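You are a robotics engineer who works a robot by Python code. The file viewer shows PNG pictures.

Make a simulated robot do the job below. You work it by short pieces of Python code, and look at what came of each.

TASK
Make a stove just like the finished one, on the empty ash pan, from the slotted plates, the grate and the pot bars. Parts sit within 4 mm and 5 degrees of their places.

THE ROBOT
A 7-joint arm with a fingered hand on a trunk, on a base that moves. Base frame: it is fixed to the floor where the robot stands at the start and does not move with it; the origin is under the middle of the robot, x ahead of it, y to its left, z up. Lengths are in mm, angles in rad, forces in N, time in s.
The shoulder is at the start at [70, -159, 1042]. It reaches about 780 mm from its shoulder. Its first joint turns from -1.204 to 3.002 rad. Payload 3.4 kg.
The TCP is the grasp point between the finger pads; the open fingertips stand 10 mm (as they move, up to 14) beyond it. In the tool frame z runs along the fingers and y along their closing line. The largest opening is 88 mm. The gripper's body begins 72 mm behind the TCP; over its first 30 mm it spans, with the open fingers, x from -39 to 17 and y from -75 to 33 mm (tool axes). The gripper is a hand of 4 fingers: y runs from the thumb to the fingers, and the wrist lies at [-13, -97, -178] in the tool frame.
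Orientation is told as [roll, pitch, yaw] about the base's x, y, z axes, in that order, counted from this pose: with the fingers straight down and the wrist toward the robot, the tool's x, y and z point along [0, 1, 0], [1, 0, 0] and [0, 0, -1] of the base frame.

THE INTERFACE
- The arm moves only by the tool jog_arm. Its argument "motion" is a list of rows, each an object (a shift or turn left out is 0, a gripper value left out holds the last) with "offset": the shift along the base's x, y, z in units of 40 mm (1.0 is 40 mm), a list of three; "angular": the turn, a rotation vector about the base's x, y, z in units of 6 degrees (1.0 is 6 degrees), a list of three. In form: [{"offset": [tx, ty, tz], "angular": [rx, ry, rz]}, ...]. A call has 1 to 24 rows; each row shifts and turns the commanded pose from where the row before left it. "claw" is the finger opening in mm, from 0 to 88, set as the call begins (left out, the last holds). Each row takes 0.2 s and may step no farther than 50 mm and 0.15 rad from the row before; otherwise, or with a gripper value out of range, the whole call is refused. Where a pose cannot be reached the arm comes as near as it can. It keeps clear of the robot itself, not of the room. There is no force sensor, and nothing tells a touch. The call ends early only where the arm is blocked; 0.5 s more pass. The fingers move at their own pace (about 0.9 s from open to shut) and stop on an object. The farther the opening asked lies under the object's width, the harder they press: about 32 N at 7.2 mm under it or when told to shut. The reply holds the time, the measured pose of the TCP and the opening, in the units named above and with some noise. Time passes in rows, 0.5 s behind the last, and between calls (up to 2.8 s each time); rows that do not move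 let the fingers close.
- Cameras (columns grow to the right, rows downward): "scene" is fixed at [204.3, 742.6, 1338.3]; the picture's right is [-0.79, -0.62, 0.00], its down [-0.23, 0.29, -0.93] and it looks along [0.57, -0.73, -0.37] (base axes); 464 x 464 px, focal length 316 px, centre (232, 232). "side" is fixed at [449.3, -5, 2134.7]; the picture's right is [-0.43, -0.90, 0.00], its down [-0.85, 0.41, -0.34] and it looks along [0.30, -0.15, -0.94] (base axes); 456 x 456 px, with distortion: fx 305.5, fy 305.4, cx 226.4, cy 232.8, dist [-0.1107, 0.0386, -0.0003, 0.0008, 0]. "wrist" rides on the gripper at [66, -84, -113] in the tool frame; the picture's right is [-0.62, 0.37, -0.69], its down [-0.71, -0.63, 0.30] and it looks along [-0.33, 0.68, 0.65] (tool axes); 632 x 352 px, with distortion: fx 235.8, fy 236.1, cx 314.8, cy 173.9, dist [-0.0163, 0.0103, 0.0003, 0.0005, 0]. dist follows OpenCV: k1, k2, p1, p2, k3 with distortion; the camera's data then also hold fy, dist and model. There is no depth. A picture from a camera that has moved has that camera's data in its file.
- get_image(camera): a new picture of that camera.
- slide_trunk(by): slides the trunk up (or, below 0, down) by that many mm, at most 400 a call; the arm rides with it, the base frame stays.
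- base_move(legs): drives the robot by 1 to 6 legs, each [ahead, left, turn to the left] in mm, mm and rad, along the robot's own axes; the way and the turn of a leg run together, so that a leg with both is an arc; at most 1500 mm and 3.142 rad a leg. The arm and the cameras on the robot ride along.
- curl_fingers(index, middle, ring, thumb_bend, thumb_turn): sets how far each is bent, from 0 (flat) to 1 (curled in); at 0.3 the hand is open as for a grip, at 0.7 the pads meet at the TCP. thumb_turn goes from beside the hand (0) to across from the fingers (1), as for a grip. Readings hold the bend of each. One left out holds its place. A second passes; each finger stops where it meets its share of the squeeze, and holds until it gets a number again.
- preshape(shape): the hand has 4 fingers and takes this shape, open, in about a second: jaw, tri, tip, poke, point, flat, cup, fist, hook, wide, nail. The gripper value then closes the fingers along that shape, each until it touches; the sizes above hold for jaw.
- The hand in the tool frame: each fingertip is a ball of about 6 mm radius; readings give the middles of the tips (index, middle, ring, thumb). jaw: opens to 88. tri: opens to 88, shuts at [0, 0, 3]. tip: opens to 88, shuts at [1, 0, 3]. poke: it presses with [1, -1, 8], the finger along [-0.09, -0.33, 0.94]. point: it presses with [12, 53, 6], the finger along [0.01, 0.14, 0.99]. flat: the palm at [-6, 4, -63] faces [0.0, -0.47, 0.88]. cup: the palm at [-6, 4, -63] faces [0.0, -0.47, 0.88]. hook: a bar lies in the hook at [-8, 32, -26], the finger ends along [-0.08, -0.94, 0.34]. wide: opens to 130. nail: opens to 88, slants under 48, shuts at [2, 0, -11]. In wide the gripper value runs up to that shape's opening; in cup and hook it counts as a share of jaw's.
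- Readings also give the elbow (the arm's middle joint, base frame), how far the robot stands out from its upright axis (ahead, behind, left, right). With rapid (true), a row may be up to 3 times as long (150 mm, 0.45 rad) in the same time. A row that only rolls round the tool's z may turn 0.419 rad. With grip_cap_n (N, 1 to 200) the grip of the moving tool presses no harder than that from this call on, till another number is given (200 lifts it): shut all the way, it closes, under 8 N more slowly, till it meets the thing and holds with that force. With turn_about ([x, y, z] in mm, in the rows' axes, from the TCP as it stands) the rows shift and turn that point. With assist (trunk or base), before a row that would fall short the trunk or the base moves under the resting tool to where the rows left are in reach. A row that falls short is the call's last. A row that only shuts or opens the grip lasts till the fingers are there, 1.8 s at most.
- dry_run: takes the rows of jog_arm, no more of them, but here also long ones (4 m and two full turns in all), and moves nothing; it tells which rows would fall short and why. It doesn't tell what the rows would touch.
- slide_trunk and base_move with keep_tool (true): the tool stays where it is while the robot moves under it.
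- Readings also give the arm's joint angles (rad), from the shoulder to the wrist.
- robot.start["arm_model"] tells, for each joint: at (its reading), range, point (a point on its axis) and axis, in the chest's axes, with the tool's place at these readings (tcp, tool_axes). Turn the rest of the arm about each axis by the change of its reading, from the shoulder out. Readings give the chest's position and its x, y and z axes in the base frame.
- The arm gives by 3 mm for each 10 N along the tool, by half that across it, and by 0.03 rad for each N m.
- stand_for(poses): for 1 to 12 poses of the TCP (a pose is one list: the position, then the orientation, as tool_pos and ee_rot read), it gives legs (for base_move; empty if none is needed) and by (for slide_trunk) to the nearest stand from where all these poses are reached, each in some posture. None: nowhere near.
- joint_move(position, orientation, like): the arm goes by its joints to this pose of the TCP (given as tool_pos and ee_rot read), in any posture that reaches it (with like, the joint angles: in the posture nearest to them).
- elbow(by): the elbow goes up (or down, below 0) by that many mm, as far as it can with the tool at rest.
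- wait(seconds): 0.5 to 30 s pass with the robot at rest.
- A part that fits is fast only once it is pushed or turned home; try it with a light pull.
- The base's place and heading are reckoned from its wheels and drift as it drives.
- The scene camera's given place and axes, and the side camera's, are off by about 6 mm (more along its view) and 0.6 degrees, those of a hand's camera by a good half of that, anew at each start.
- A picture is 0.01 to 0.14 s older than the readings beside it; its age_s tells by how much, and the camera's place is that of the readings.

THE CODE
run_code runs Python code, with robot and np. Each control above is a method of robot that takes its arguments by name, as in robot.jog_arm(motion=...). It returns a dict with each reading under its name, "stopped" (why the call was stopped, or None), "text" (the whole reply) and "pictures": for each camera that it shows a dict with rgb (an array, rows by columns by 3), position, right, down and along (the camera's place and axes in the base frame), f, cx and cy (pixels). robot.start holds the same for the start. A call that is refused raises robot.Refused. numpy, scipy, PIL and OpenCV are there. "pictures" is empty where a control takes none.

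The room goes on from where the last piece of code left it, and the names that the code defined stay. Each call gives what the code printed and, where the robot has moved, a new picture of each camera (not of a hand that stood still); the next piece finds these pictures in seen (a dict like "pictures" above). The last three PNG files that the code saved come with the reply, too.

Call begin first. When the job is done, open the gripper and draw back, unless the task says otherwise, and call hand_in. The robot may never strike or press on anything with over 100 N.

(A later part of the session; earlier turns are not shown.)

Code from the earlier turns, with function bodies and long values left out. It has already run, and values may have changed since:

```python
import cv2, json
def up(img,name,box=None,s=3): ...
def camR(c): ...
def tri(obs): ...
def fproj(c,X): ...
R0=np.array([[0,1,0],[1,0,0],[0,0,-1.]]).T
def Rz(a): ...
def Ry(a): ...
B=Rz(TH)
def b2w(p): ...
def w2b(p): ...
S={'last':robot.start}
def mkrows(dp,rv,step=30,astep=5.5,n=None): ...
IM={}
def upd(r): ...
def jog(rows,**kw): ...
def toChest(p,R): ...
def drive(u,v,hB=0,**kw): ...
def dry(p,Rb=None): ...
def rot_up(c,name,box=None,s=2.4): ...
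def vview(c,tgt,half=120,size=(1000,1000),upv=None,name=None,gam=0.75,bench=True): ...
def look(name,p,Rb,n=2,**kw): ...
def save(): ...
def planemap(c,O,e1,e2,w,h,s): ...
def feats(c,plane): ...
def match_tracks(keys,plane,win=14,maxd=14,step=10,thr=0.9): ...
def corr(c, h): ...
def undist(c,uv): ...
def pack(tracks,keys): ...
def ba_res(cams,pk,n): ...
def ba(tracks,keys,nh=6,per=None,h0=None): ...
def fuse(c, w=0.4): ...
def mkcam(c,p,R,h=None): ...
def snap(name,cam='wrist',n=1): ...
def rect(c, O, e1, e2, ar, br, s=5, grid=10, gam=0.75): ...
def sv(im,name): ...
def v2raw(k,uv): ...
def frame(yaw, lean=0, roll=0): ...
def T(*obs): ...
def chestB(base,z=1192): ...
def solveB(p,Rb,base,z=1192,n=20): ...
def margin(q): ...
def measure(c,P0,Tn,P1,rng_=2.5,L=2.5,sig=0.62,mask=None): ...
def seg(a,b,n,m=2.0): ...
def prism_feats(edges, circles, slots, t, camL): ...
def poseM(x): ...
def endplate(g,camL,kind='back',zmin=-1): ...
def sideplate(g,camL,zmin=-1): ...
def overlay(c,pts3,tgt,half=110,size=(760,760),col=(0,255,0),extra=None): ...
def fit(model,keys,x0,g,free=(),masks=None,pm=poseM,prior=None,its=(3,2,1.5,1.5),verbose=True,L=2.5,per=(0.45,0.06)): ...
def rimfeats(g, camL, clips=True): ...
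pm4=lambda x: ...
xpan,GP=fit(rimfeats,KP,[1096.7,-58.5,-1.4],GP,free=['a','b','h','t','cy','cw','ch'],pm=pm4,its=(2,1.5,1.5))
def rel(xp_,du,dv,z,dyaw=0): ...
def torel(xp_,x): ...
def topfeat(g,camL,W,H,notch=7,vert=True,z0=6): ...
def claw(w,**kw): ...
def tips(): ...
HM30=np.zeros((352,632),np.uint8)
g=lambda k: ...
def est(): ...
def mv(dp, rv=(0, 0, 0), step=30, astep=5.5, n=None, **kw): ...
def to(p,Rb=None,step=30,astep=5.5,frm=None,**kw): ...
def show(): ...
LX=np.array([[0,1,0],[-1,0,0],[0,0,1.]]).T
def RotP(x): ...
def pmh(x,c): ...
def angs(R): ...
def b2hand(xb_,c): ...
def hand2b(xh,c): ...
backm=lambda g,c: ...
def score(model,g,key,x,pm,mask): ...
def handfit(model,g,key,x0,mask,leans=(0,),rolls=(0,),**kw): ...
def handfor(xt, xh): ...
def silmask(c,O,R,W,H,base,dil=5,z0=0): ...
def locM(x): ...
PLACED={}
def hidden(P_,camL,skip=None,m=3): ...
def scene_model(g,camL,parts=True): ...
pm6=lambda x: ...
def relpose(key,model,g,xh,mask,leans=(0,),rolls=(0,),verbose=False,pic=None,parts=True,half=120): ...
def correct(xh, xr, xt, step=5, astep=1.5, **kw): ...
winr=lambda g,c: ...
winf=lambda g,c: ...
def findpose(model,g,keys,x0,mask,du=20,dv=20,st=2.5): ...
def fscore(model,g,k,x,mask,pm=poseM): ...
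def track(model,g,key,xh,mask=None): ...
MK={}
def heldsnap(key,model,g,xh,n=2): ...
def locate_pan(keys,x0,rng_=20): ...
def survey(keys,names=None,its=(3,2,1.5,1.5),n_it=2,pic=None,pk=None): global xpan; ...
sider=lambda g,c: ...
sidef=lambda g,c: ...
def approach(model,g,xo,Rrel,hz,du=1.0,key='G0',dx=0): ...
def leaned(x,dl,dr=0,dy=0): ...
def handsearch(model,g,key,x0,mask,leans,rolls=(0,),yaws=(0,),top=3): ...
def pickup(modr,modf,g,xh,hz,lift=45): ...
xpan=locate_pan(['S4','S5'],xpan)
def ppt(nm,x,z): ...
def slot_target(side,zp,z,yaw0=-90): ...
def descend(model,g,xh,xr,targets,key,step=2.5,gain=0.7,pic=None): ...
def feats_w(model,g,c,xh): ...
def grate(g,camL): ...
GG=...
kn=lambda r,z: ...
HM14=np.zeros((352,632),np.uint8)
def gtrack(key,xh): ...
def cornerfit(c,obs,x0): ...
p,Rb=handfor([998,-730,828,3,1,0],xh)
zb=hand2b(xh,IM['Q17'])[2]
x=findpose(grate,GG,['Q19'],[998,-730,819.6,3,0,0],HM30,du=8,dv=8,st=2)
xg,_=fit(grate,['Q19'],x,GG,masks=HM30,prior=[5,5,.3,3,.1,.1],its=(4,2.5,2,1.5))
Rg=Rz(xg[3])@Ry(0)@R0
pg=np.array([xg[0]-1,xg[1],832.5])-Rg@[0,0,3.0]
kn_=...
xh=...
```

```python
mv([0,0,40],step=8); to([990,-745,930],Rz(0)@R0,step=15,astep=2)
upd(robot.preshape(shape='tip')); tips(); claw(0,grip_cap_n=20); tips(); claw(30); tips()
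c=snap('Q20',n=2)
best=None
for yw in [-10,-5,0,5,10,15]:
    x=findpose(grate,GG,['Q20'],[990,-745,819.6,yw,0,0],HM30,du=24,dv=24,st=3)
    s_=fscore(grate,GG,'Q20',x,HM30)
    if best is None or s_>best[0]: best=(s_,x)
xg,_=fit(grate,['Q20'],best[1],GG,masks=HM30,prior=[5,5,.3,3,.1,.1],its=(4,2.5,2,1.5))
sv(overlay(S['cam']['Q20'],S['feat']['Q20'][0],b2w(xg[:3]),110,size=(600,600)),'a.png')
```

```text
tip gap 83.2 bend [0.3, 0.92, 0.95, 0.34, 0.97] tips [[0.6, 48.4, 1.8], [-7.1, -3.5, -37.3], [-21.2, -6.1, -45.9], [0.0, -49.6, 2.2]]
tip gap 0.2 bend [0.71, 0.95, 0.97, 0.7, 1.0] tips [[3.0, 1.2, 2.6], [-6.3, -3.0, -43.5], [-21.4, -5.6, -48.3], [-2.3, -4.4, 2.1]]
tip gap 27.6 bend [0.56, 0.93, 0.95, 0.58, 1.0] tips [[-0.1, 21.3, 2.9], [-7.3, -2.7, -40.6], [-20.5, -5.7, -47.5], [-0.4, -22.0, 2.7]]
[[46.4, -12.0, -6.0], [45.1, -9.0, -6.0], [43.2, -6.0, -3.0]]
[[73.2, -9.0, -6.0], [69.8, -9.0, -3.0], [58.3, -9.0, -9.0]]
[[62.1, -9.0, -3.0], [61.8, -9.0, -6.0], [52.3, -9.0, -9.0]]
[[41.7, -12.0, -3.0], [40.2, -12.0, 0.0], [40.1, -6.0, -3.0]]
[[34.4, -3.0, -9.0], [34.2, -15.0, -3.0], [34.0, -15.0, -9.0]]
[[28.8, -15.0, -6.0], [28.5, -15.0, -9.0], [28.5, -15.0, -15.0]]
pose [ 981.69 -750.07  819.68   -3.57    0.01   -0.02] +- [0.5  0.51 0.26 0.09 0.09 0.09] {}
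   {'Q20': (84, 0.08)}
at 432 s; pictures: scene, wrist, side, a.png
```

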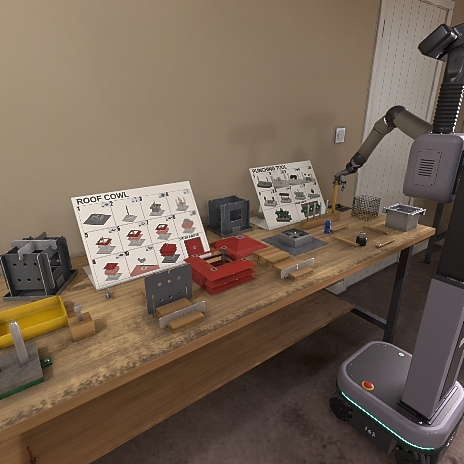

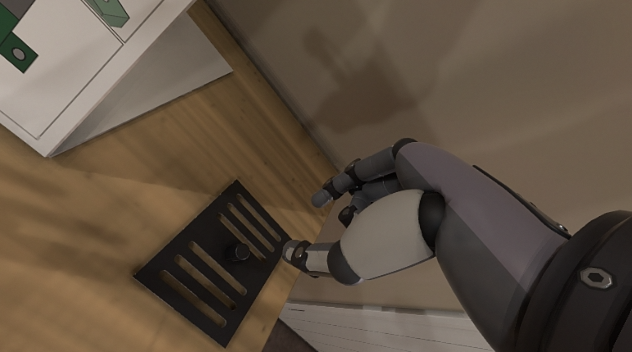

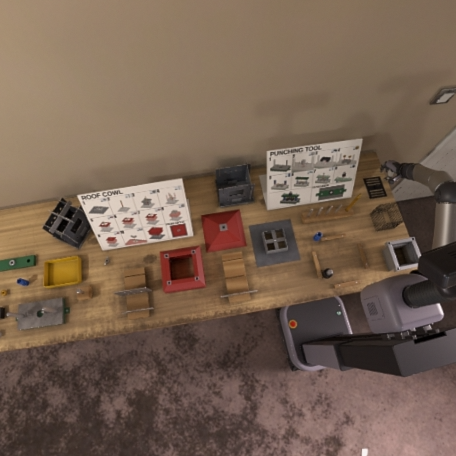

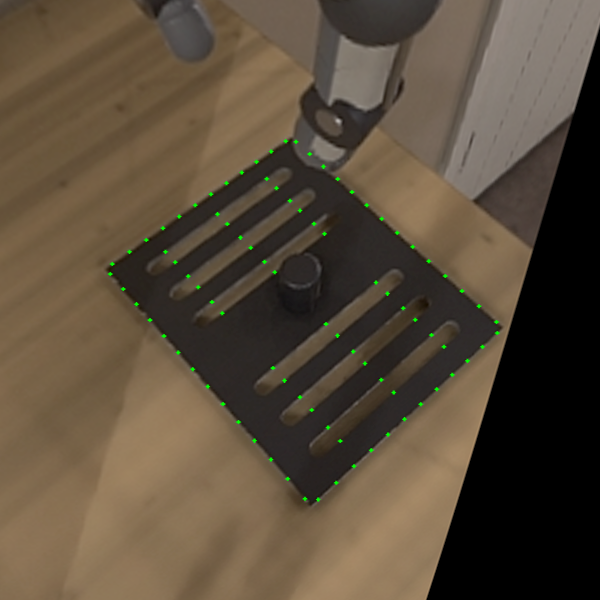

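```python
upd(robot.preshape(shape='tri')); claw(30,grip_cap_n=200); tips()
def grate_approach(xg,tilt=0):
    Rg=Rz(xg[3])@Ry(tilt)@R0
    pg=np.array([xg[0]-1,xg[1],831.5])-Rg@[0,0,3.0]
    for dz in [35,0]:
        to(pg+[0,0,dz],Rg,step=12 if dz else 5); c=snap('Q10',n=2)
        xh=fit(grate,['Q10'],b2hand(xg,c),GG,masks=HM30,pm=pmh,per=None,prior=[2,2,1,.5,.2,.2],its=(2.5,1.5),verbose=False)[0]
        s_=score(grate,GG,'Q10',xh,pmh,HM30); kn_=xh[:3]+RotP(xh)@[0,0,13]; print(dz,s_,hand2b(xh,c),'knob in hand',kn_)
        assert s_>35
    mv(Rz(xg[3])@[kn_[0]-1,kn_[1],0]); return xh
xh=grate_approach(xg)
claw(14); claw(2.5); tips(); S['ref']=55; xh=gtrack('Q11',xh)
mv([0,0,7],step=3); xh=gtrack('Q12',xh); tips()
upd(robot.wait(seconds=5)); xh=gtrack('Q13',xh); tips()
```

```text
tri gap 28.4 bend [0.56, 0.57, 0.95, 0.58, 1.0] tips [[7.0, 21.6, 3.2], [-8.1, 19.5, 3.0], [-20.5, -5.7, -47.5], [-0.5, -20.8, 3.1]]
35 67.97588873719238 [ 981.   -750.26  820.45   -3.48    0.03   -0.01] knob in hand [  1.29   0.13 -36.48]
0 52.434610037774476 [ 982.13 -750.17  820.17   -3.47    0.06   -0.01] knob in hand [-0.04  0.01 -1.26]
tri gap 8.3 bend [0.7, 0.66, 1.0, 0.66, 1.0] tips [[8.5, 8.2, 1.7], [-7.7, 10.2, 3.2], [-21.2, -3.2, -54.7], [0.5, -7.9, 1.5]]
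Q11 hand [ -0.69  -0.36 -11.17   0.82  -0.06   0.74] 34.4 bench [ 978.47 -749.78  822.85   -2.99    0.01    0.48]
Q12 hand [-1.57 -0.33 -9.86 -7.74 -0.32 13.05] 9.5 bench [ 977.88 -749.24  831.1   -11.55   -0.28   12.89]
tri gap 8.4 bend [0.71, 0.66, 1.0, 0.68, 1.0] tips [[7.2, 5.2, 0.8], [-12.7, 10.3, 2.6], [-21.2, -3.2, -54.7], [3.2, -2.2, -0.8]]
Q13 hand [  5.62 -10.95 -24.4  -11.4  -14.57   4.3 ] 11.4 bench [ 983.77 -760.3   816.81  -15.23  -14.54    4.13]
tri gap 1.6 bend [0.69, 0.69, 0.95, 0.7, 1.0] tips [[7.4, 6.7, 2.5], [-7.4, 8.3, 2.2], [-21.2, -5.8, -46.2], [-0.1, -8.4, 2.9]]
at 449 s; pictures: scene, wrist, side
```

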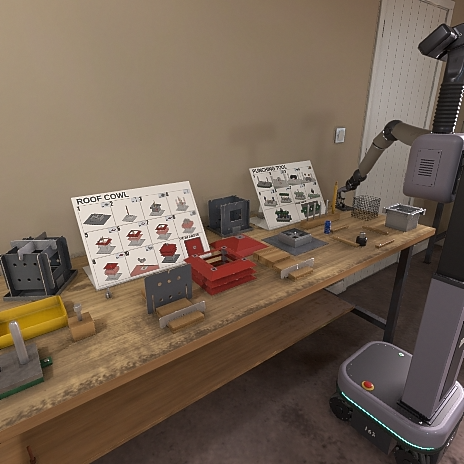

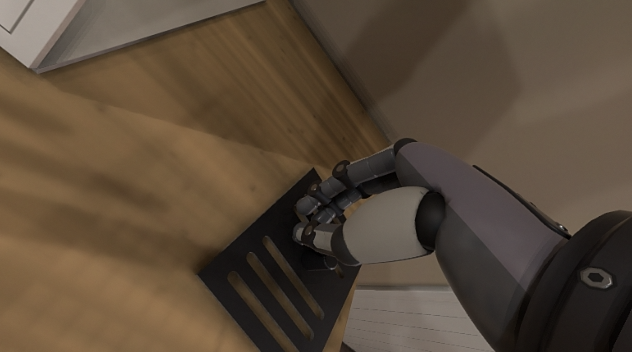

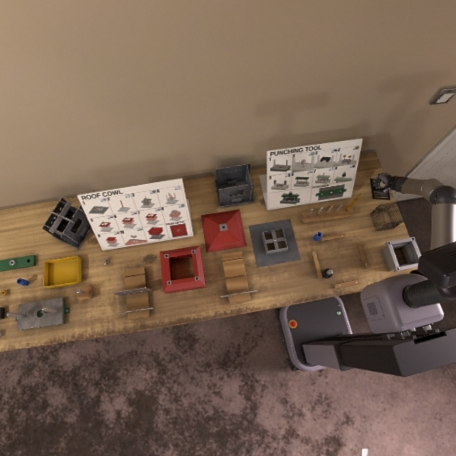

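```python
mv([0,0,40],step=8); claw(30); to([985,-765,930],Rz(0)@R0,step=15,astep=2)
def find_grate(key,x0,rng_=24):
    best=None
    for yw in np.arange(-20,21,4):
        for a in np.arange(-rng_,rng_+.1,3):
            for b in np.arange(-rng_,rng_+.1,3):
                x=np.array([x0[0]+a,x0[1]+b,819.7,yw,0,0]); s_=fscore(grate,GG,key,x,HM30)
                if best is None or s_>best[0]: best=(s_,x)
    return fit(grate,[key],best[1],GG,masks=HM30,prior=[5,5,.3,3,.1,.1],its=(4,2.5,2,1.5))[0]
c=snap('Q20',n=2); xg=find_grate('Q20',[978,-765])
sv(rect(c,b2w([0,0,821]),b2w([0,-1,0]),b2w([1,0,0]),(660,880),(880,1080),3,grid=20),'a.png')
```

```text
pose [ 966.88 -771.71  819.93  -15.42    0.     -0.02] +- [0.5  0.51 0.26 0.09 0.09 0.09] {}
   {'Q20': (77, 0.07)}
at 453 s; pictures: scene, wrist, side, a.png
```

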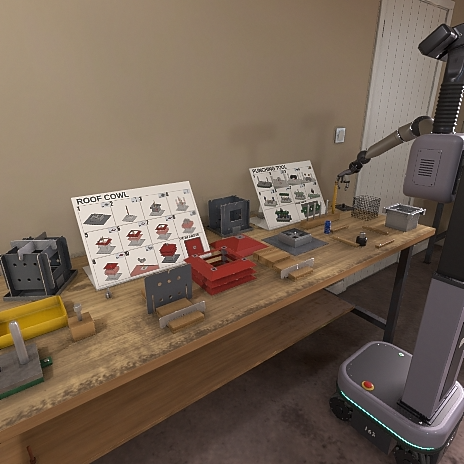

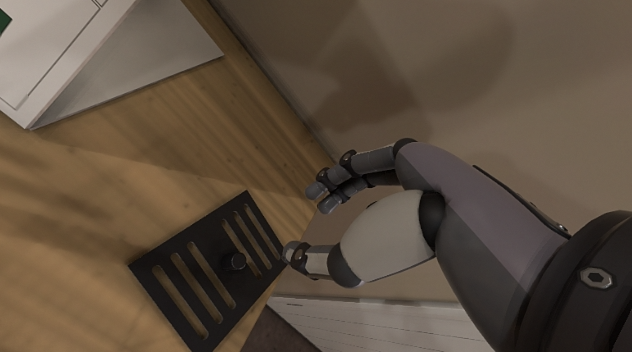

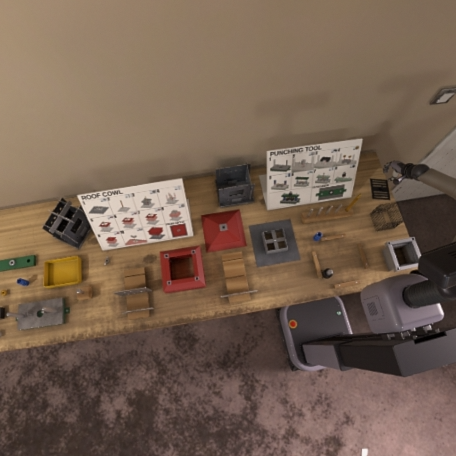

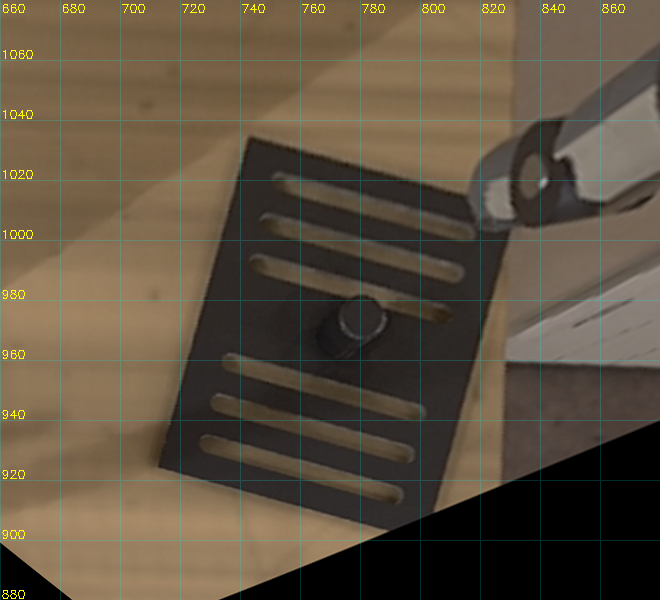

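```python
xh=grate_approach(xg)
claw(16,grip_cap_n=6); tips(); claw(0); tips(); upd(robot.wait(seconds=1)); tips(); S['ref']=55; xh=gtrack('Q11',xh)
mv([0,0,6],step=2); xh=gtrack('Q12',xh); tips()
if S['ref']>40 and hand2b(xh,IM['Q12'])[2]>823:
    mv([20,48,2],[0,0,13],step=8,astep=2); xh=gtrack('Q13',xh); tips()
```

```text
35 70.85658216600814 [ 966.81 -772.21  820.82  -15.52    0.06   -0.04] knob in hand [  0.69   0.2  -35.02]
0 52.14259625017259 [ 966.87 -771.04  820.54  -15.45    0.11    0.02] knob in hand [ 0.88 -0.16 -0.94]
tri gap 17.4 bend [0.63, 0.63, 0.95, 0.62, 1.0] tips [[7.1, 14.3, 3.2], [-6.7, 13.5, 2.7], [-21.2, -5.8, -46.2], [0.1, -14.0, 1.7]]
tri gap 9.5 bend [0.66, 0.66, 0.98, 0.65, 1.0] tips [[6.4, 8.5, 2.7], [-7.4, 10.7, 3.0], [-21.1, -6.6, -50.5], [0.3, -11.2, 2.2]]
tri gap 8.9 bend [0.67, 0.67, 1.0, 0.65, 1.0] tips [[6.4, 8.5, 2.7], [-7.4, 10.7, 3.0], [-21.2, -4.2, -53.6], [0.3, -11.2, 2.2]]
Q11 hand [  0.99  -0.29 -13.63   0.15   0.13   0.05] 57.1 bench [ 967.12 -771.12  820.69  -15.41    0.17    0.11]
Q12 hand [  0.74  -0.71 -14.05   1.11   1.03  -1.43] 52.3 bench [ 966.1  -772.45  825.37  -14.44    1.09   -1.42]
tri gap 8.9 bend [0.67, 0.67, 1.0, 0.65, 1.0] tips [[6.4, 8.5, 2.7], [-7.4, 10.7, 3.0], [-21.2, -3.1, -54.6], [0.3, -11.2, 2.2]]
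Q13 hand [  0.73  -0.78 -14.16   1.36   1.16  -1.66] 47.4 bench [ 986.91 -724.46  827.91   -1.48    1.12   -1.57]
tri gap 8.9 bend [0.67, 0.67, 1.0, 0.65, 1.0] tips [[6.4, 8.5, 2.7], [-7.4, 10.7, 3.0], [-21.2, -3.1, -54.6], [0.3, -11.2, 2.2]]
at 464 s; pictures: scene, wrist, side
```

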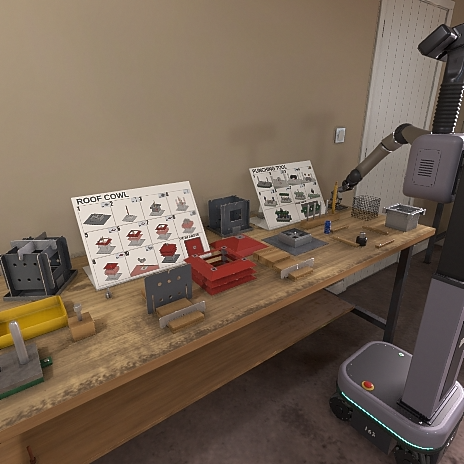

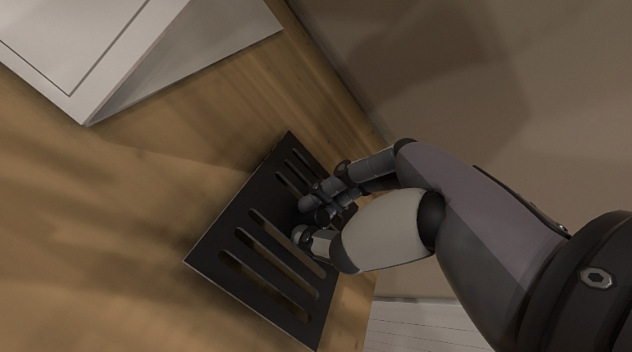

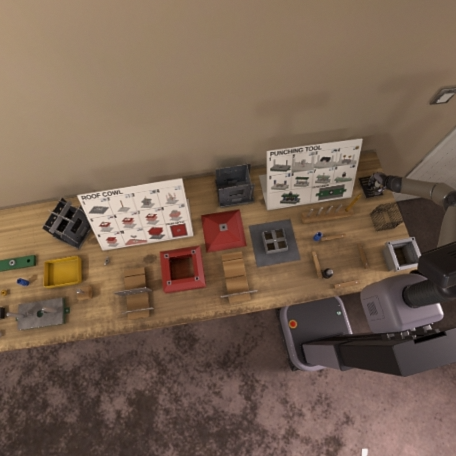

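```python
for i in range(3):
    rows=[]
    for d in [(12,0,6),(0,12,0),(-12,0,0),(0,-12,-6)]*2: rows+=mkrows(b2w(d),[0,0,0],n=1)
    jog(rows); upd(robot.wait(seconds=6)); xh=gtrack('Q13',xh); tips()
    if S['ref']<35: break
```

```text
Q13 hand [  1.19  -0.65 -14.49  -7.44   0.69  -0.86] 45.1 bench [ 988.18 -723.54  827.77  -10.3     0.68   -0.79]
tri gap 10.1 bend [0.68, 0.68, 1.0, 0.66, 1.0] tips [[6.4, 9.2, 2.7], [-8.4, 9.0, 2.5], [-21.2, -3.1, -54.6], [1.2, -10.0, 2.5]]
Q13 hand [  0.7   -1.04 -15.15  -3.72   1.23  -1.75] 47.1 bench [ 986.64 -724.48  826.88   -6.61    1.19   -1.67]
tri gap 7.8 bend [0.68, 0.67, 1.0, 0.67, 1.0] tips [[6.4, 9.2, 2.7], [-7.6, 9.1, 2.5], [-21.2, -3.1, -54.6], [0.0, -10.4, 2.4]]
Q13 hand [ -0.08  -1.23 -14.84  -1.81   4.07  -1.63] 47.0 bench [ 985.45 -724.73  827.31   -4.64    4.04   -1.51]
tri gap 9.9 bend [0.68, 0.67, 1.0, 0.65, 1.0] tips [[6.9, 8.6, 2.2], [-7.6, 9.1, 2.5], [-21.2, -3.1, -54.6], [0.7, -11.0, 2.0]]
at 488 s; pictures: scene, wrist, side
```

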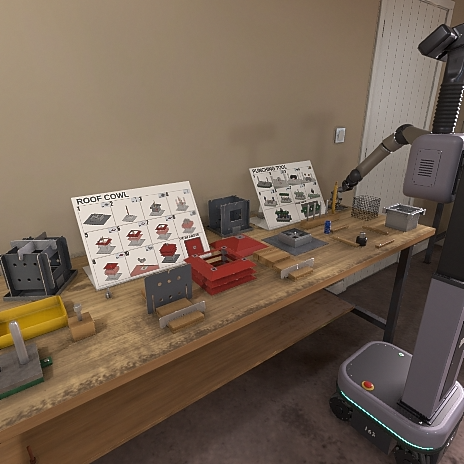

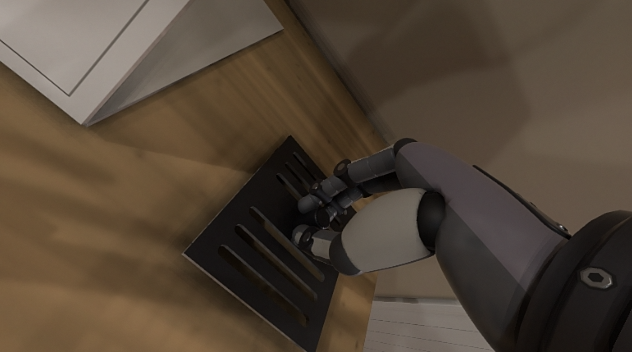

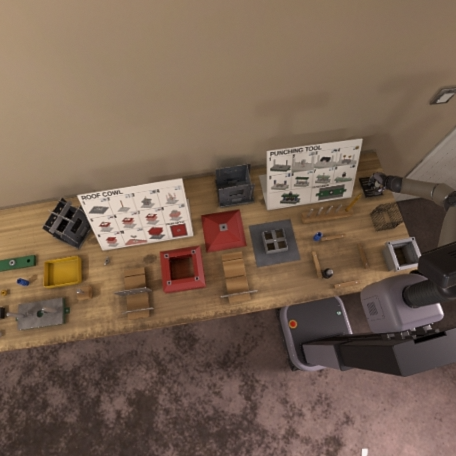

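```python
p0,Rc=est()
jog(mkrows([0,0,20],[0,0,0],7)+mkrows([0,0,200],[0,0,0],18)+mkrows(b2w(np.array([915,-680,1065])-(p0+[0,0,220])),[0,0,0],16))
xh=gtrack('Q14',xh); tips(); show()
```

```text
Q14 hand [  0.49  -1.55 -15.82  -0.77   0.91  -1.24] 54.6 bench [ 915.64 -681.6  1050.04   -3.66    0.79   -1.2 ]
tri gap 8.3 bend [0.68, 0.67, 1.0, 0.66, 1.0] tips [[6.9, 8.6, 2.2], [-7.6, 9.1, 2.5], [-21.2, -3.1, -54.6], [0.7, -11.0, 2.0]]
t 493.0 est [ 915.2  -680.04 1065.86] [ 0.05 -0.12 -2.89] gap 8.3 q [ 2.71  0.7   0.19  1.91 -1.46 -0.52  0.92] elb [ 571. -771. 1376.]
at 493 s; pictures: scene, wrist, side
```

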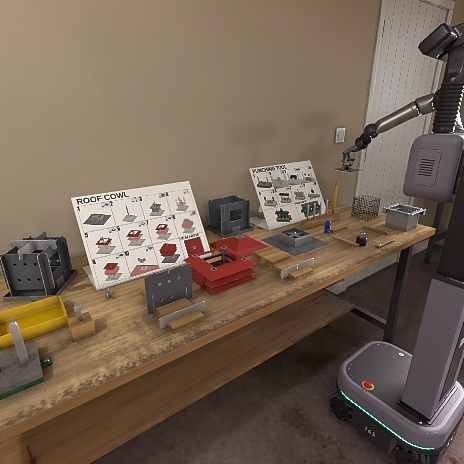

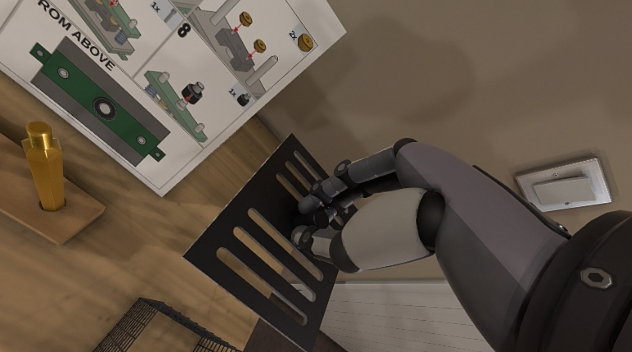

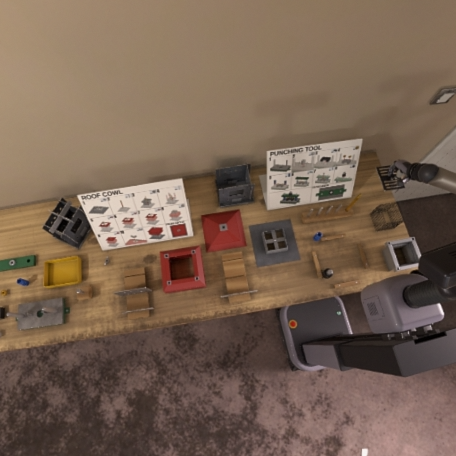

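```python
X,res=tri([(IM['Q14'],(38,129)),(IM['Q0'],(156,98))]); top=w2b(X); print(top,res)
if top[2]<1025:
    r=drive(385,190); xh=gtrack('Q15',xh); tips(); show()
```

```text
[ 876.85 -552.59 1029.  ] [array([-0.4, -0.4]), array([0.1, 0.2])]
at 493 s; pictures: none, as the robot has not moved
```

```python
mv([5,0,22],step=8)
r=drive(385,190); xh=gtrack('Q15',xh); tips(); show()
```

```text
Q15 hand [  0.49  -1.55 -15.89  -0.68   0.94  -1.2 ] 48.3 bench [ 921.33  -63.06 1071.88   -3.69    0.87   -1.08]
tri gap 8.3 bend [0.68, 0.67, 1.0, 0.66, 1.0] tips [[6.9, 8.6, 2.2], [-7.6, 9.1, 2.5], [-21.2, -3.1, -54.6], [0.7, -11.0, 2.0]]
t 497.9 est [ 920.9   -61.51 1087.77] [ 0.11 -0.07 -3.01] gap 8.3 q [ 2.73  0.71  0.23  1.87 -1.37 -0.57  0.83] elb [ 565. -155. 1379.]
at 498 s; pictures: scene, wrist, side
```

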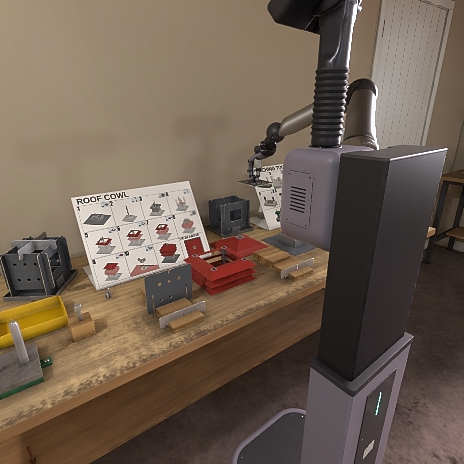

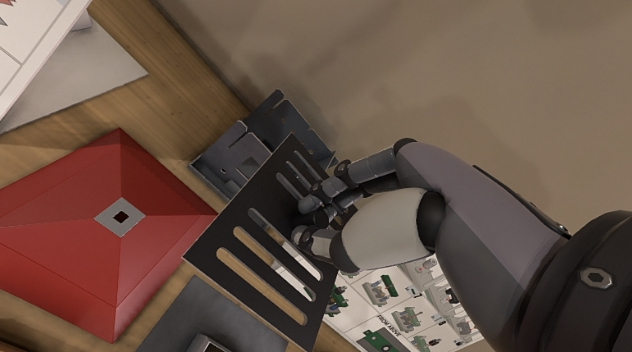

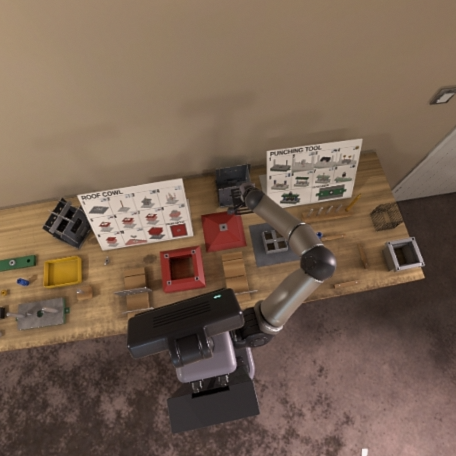

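```python
def gmask(c,xh):
    O,R=pmh(xh,c);m=HM14.copy();t=np.linspace(0,1,12)[:,None]
    cs=np.array([[-46,-57,1],[46,-57,1],[46,57,1],[-46,57,1.]]);pp=np.vstack([cs[i]+t*(cs[(i+1)%4]-cs[i]) for i in range(4)])
    uv=fproj(c,pp@R.T+O);m2=np.zeros_like(m);cv2.fillPoly(m2,[np.round(uv[uv[:,0]>-5000]).astype(np.int32)],255)
    return np.maximum(m,cv2.dilate(m2,np.ones((11,11),np.uint8)))
r=drive(500,175); xh=gtrack('Q21',xh); MK['Q21']=gmask(IM['Q21'],xh); show()
p,Rb=handfor([1050,-50,1040,-92,0,0],xh); to(p,Rb,step=15,astep=4)
xh=gtrack('Q22',xh); MK['Q22']=gmask(IM['Q22'],xh); show()
xpan=locate_pan(['Q21','Q22'],xpan,rng_=24)
sv(np.hstack([overlay(S['cam'][k],S['feat'][k][0],b2w([1095,-60,910]),150,size=(700,700)) for k in ['Q21','Q22']]),'a.png')
```

```text
Q21 hand [  0.16  -1.14 -15.33  -0.75   3.59  -0.36] 51.5 bench [1035.91  -66.81 1072.33   -3.77    3.56   -0.31]
t 499.8 est [1035.81  -65.68 1087.65] [ 0.05 -0.02 -3.02] gap 10.0 q [ 2.72  0.71  0.23  1.87 -1.37 -0.57  0.83] elb [ 681. -158. 1380.]
Q22 hand [  0.33  -0.92 -15.8   -0.2    2.1   -0.1 ] 46.0 bench [1052.49  -49.97 1038.64  -91.35   -1.62    0.01]
t 505.6 est [1053.41  -48.63 1054.39] [  0.1   -3.71 -91.15] gap 8.6 q [ 2.34  0.06  0.2   1.4  -0.94 -1.27  2.15] elb [ 790.   13. 1369.]
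[[203.5, -2.0, -6.0], [188.4, -4.0, -6.0], [180.2, -2.0, -4.0]]
pose [1094.7   -70.44   -2.25] +- [0.38 0.36 0.06] {}
   {'Q21': (61, 0.11), 'Q22': (116, 0.12)}
at 506 s; pictures: scene, wrist, side, a.png
```

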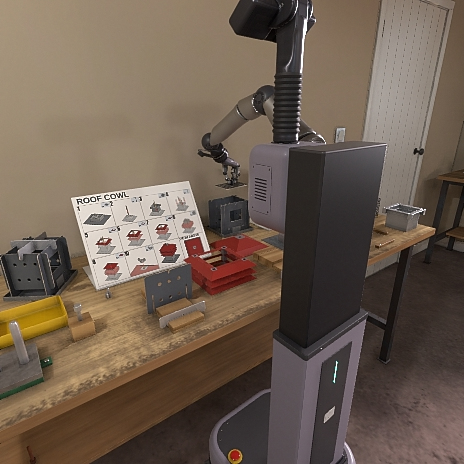

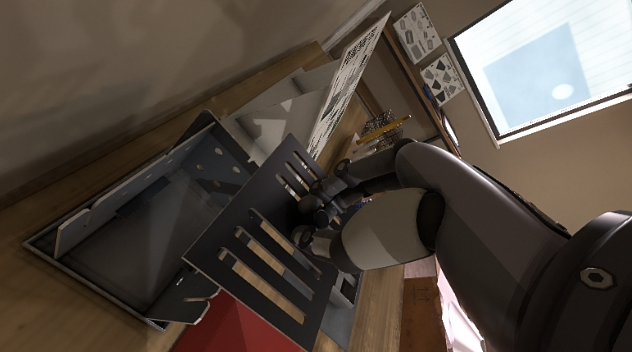

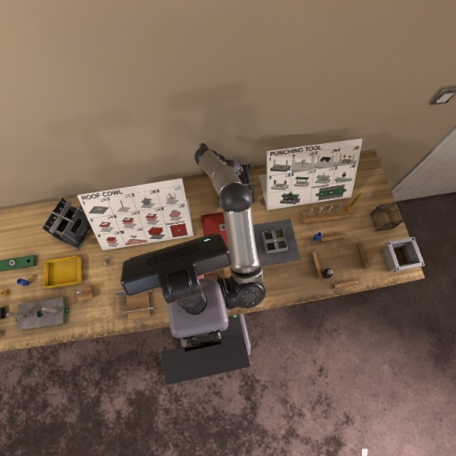

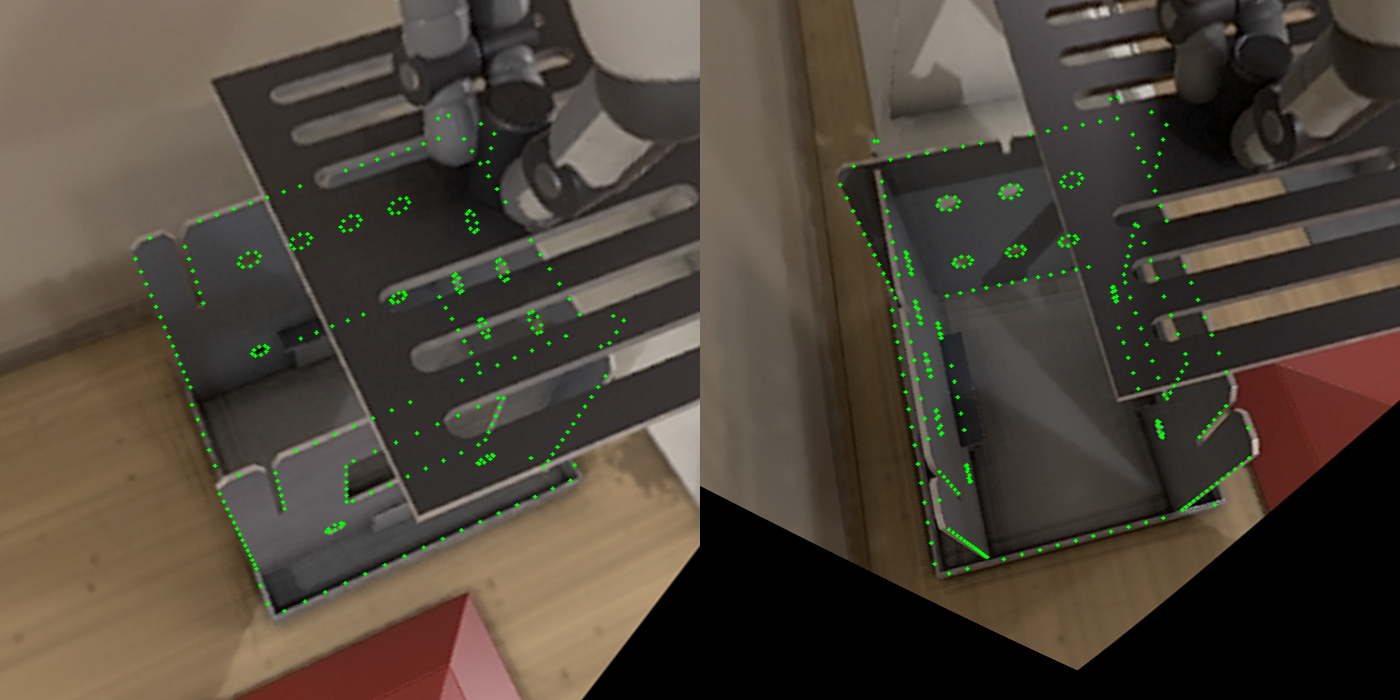

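```python
def relfrom(key,xh,m,pic=None,fp=None,half=110):
    c=IM[key];O,R=pmh(xh,c)
    xp_,_=fit(scene_model,[key],xpan,GP,masks=m,pm=pm4,prior=[.2,.2,.03],its=(2.5,1.5,1.5),verbose=False,per=(0.55,0.07))
    cc=S['cam'][key]; Rc=camR(c);Rn=camR(cc)
    O2=cc['position']+Rn.T@Rc@(O-c['position']);R2=Rn.T@Rc@R
    xr=torel(xp_,np.r_[w2b(O2),angs(B.T@R2@LX.T)]); raw=torel(xpan,hand2b(xh,c))
    print('   rel',xr,' (readings only',raw,')')
    if pic:
        f2=S['feat'][key][0];uv=fproj(cc,f2).astype(int);ok=(uv[:,0]>=0)&(uv[:,0]<632)&(uv[:,1]>=0)&(uv[:,1]<352);ok[ok]=m[uv[ok,1],uv[ok,0]]==0
        fp2=cc['position']+(fp-c['position'])@Rc.T@Rn
        sv(overlay(cc,fp2,O2,half,size=(900,800),extra=[(f2[ok],(255,60,60))]),pic)
    return xr
def grel(key,xh,pic=None):
    xh=gtrack(key,xh);c=IM[key]; return xh,relfrom(key,xh,gmask(c,xh),pic,feats_w(grate,GG,c,xh))
p,Rb=handfor(rel(xpan,0.3,3,1010,-89.6),xh); to(p,Rb,step=12,astep=2)
p,Rb=handfor(rel(xpan,0.3,3,975,-89.6),xh); to(p,Rb,step=10,astep=2); show()
xh,xr=grel('Q23',xh,'a.png')
print(dry(p-[0,0,115]).split('\n')[0])
```

```text
t 509.3 est [1096.04  -66.19  990.92] [  0.16  -1.99 -91.76] gap 8.6 q [ 2.08  0.08  0.19  1.11 -0.96 -1.24  2.1 ] elb [ 829.    2. 1304.]
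Q23 hand [  0.34  -1.16 -15.94  -0.31   1.92  -0.58] 48.8 bench [1094.9   -67.05  975.    -92.06   -0.07   -0.41]
   rel [  0.43   3.07 975.16 -89.63  -0.19  -0.38]  (readings only [  0.07   3.4  975.   -89.82  -0.07  -0.41] )
every row is in reach
at 509 s; pictures: scene, wrist, side, a.png
```

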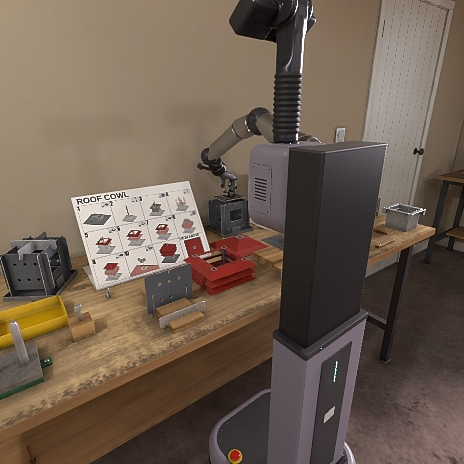

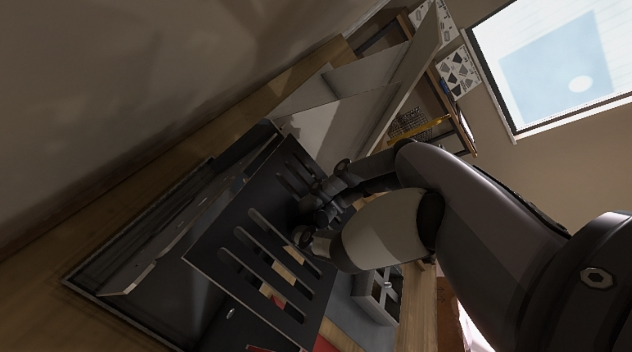

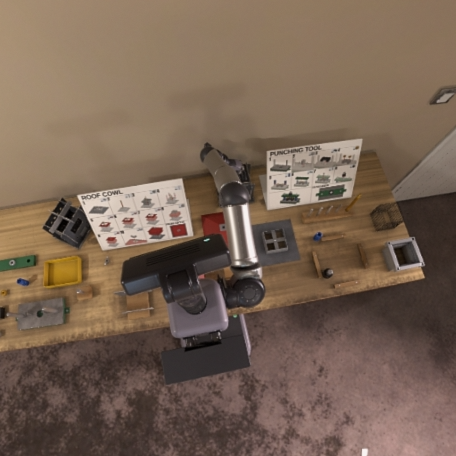

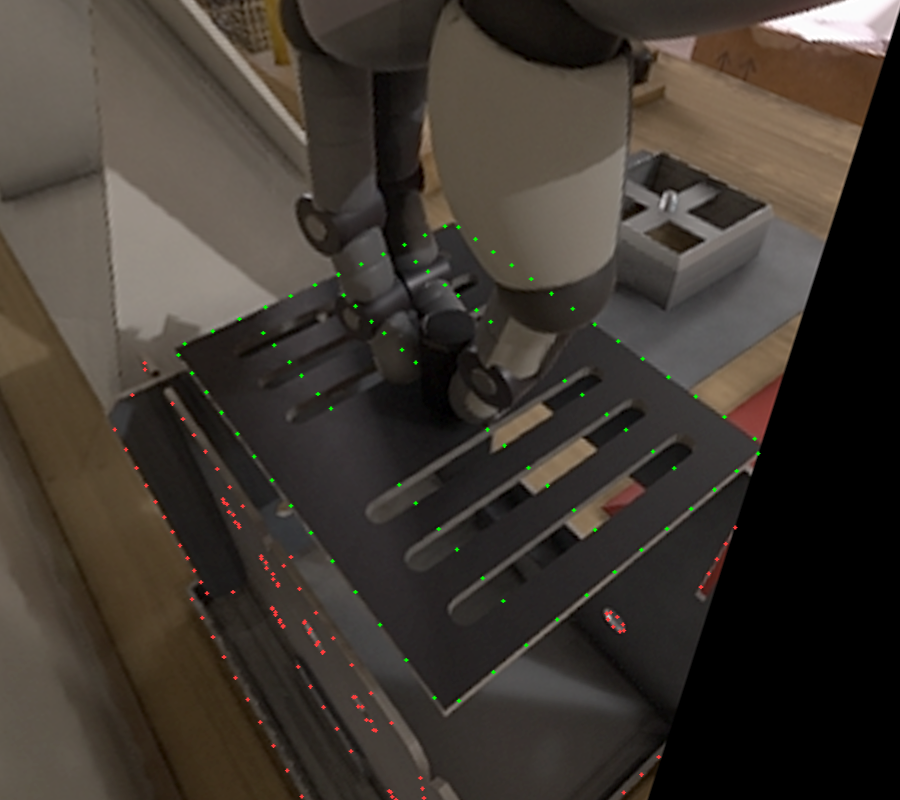

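```python
for z,u_,v_ in [(945,0.2,3),(905,-0.2,2)]:
    xt=np.array([u_,v_,z,-89.6,0,0]); correct(xh,xr,xt,step=4)
    xh0=xh; xh,xr=grel('Q24',xh,'a.png')
    if abs(xr[2]-z)>3 or np.abs(xh[3:]-xh0[3:]).max()>4 or S['ref']<25: print('check'); break
show()
```

```text
move [ -0.34  -0.11 -30.15] [ 0.17 -0.38  0.03]
Q24 hand [  0.38   1.09 -16.42  -0.5    2.58   2.65] 39.1 bench [1096.89  -66.67  945.24  -92.22    0.58    2.92]
   rel [  2.7    4.19 945.28 -89.98   0.6    2.96]  (readings only [  2.04   3.86 945.24 -89.98   0.58   2.92] )
  move [ -2.14  -1.94 -40.25] [-0.49  2.98  0.4 ]
Q24 hand [  0.65   2.55 -16.66  -0.06   1.98   0.23] 29.1 bench [1095.37  -69.01  903.65  -91.34   -0.43   -2.38]
   rel [  1.86   1.71 903.57 -88.98  -0.43  -2.27]  (readings only [  0.62   1.45 903.65 -89.09  -0.43  -2.38] )
t 513.9 est [1093.61  -67.62  920.37] [ -2.62  -2.4  -91.19] gap 8.5 q [ 1.89  0.05  0.16  0.99 -0.95 -1.19  2.09] elb [ 844.   10. 1254.]
at 514 s; pictures: scene, wrist, side, a.png
```

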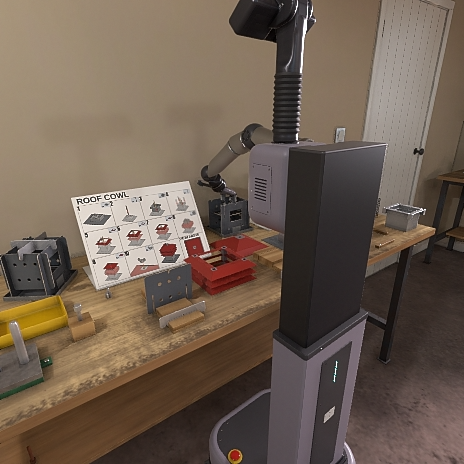

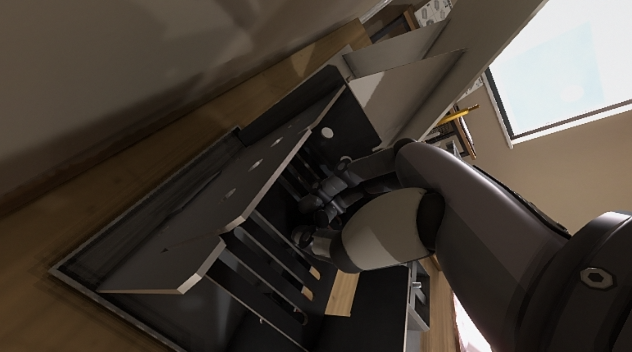

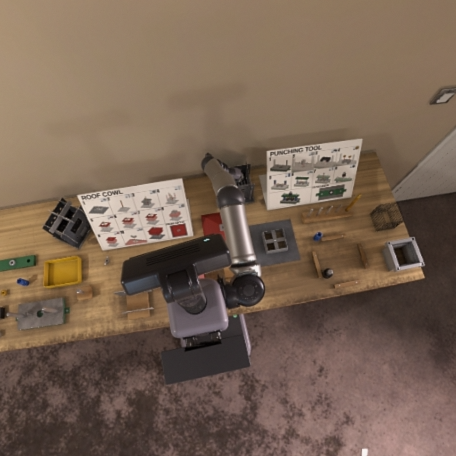

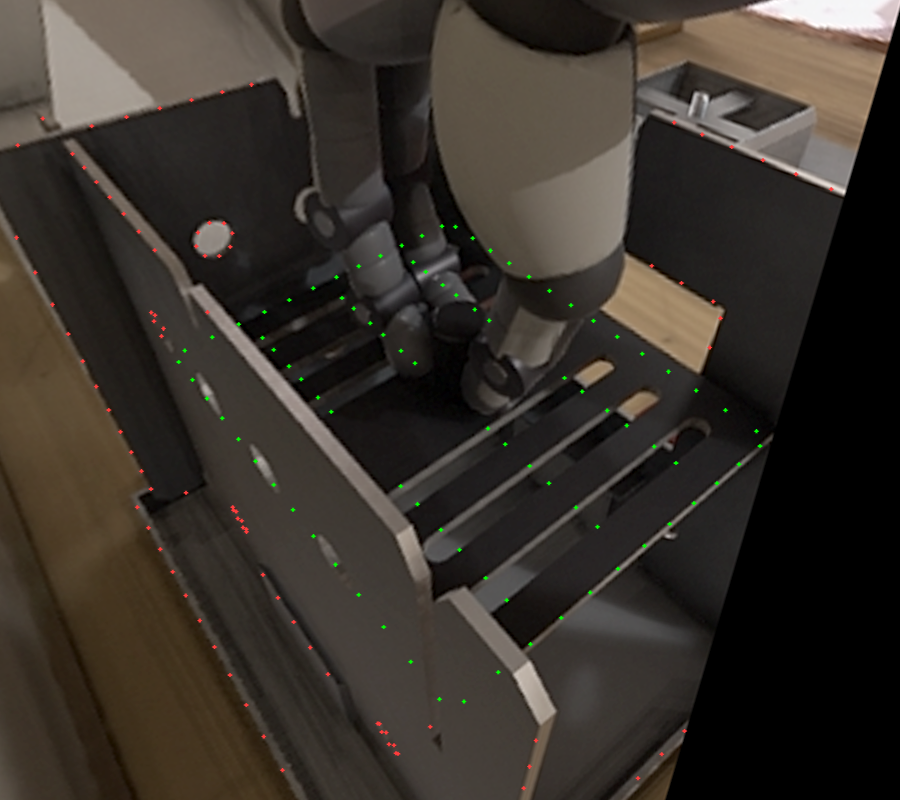

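```python
def platemask(c,names,base,dil=3):
    m=base
    Op,Rp=pm4(xpan)
    for nm in names:
        mod,g,xr_=PLACED[nm];O,R=locM(xr_); m=silmask(c,Op+Rp@O,Rp@R,g['W'],g['H'],m,dil)
    return m
xq=np.array([0.34,-1.16,-15.94,-0.31,1.92,-0.58])
def grel2(key,xq,pic='a.png'):
    c=IM[key]; m=platemask(c,['back'],HM14)
    x=fit(grate,[key],xq,GG,masks=m,pm=pmh,per=None,its=(2.5,1.5,1.5),prior=[1,1,.7,1.5,1.5,1.5])[0]
    return x,relfrom(key,x,gmask(c,x),pic,feats_w(grate,GG,c,x),half=90)
xh,xr=grel2('Q24',xq)
```

```text
pose [  0.48  -1.28 -16.12  -0.22   2.13  -0.48] +- [0.16 0.52 0.29 0.23 0.31 0.62] {}
   {'Q24': (32, 0.1)}
   rel [ -1.97   1.83 904.25 -89.14  -0.28  -2.98]  (readings only [ -3.19   1.59 904.36 -89.26  -0.29  -3.08] )
at 514 s; pictures: a.png
```

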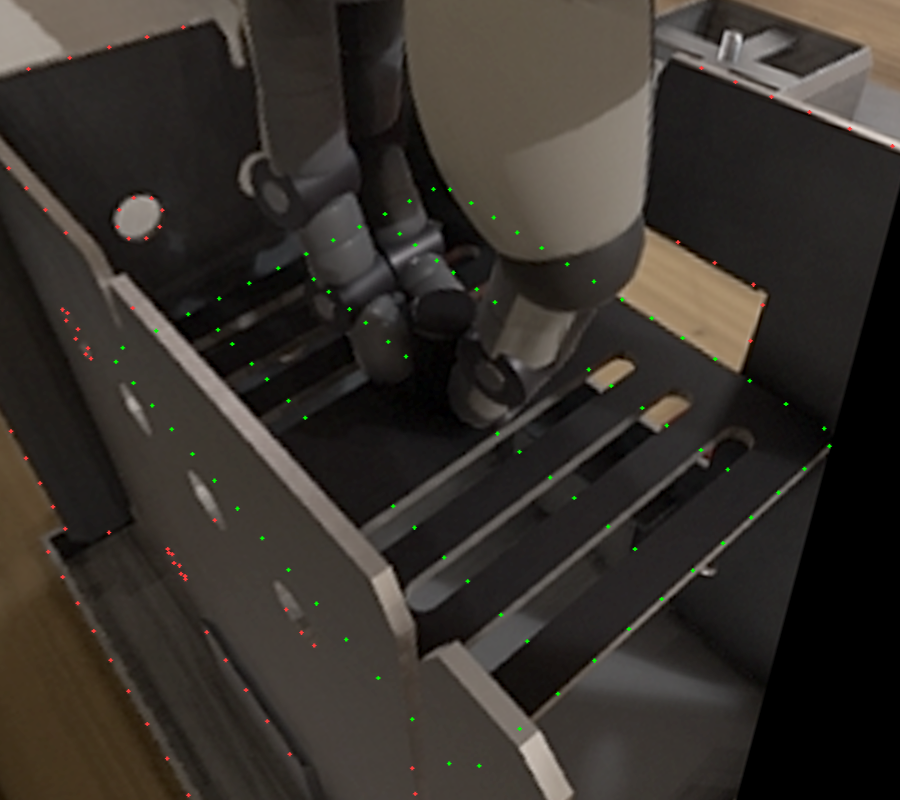

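```python
xr[0]-=0.4
correct(xh,xr,[-0.2,1.0,900,-89.7,0,0],step=2,astep=1)
mv([0,0,-26],step=4)
snap('Q25',n=2); xh,xr=grel2('Q25',xh); show(); tips()
up(robot.get_image(camera='scene')['pictures']['scene']['rgb'],'b.png',(180,150,270,240),7)
```

```text
move [ 1.31 -0.98 -4.17] [ 0.19 -2.98 -0.55]
pose [  0.56  -1.44 -16.31  -1.51   1.86  -0.65] +- [0.19 0.69 0.51 0.38 0.62 1.04] {}
   {'Q25': (17, 0.08)}
   rel [  0.27   0.12 873.87 -91.01  -0.5   -0.37]  (readings only [ -1.15  -0.5  873.9  -91.16  -0.48  -0.43] )
t 516.8 est [1094.97  -69.72  890.17] [  0.16  -2.35 -91.9 ] gap 8.5 q [ 1.83  0.05  0.16  0.99 -0.99 -1.13  2.18] elb [ 848.   11. 1235.]
tri gap 8.5 bend [0.69, 0.67, 1.0, 0.66, 1.0] tips [[6.9, 8.6, 2.2], [-7.6, 10.5, 3.0], [-21.2, -3.1, -54.6], [0.3, -9.7, 1.9]]
at 517 s; pictures: scene, wrist, side, a.png, b.png
```

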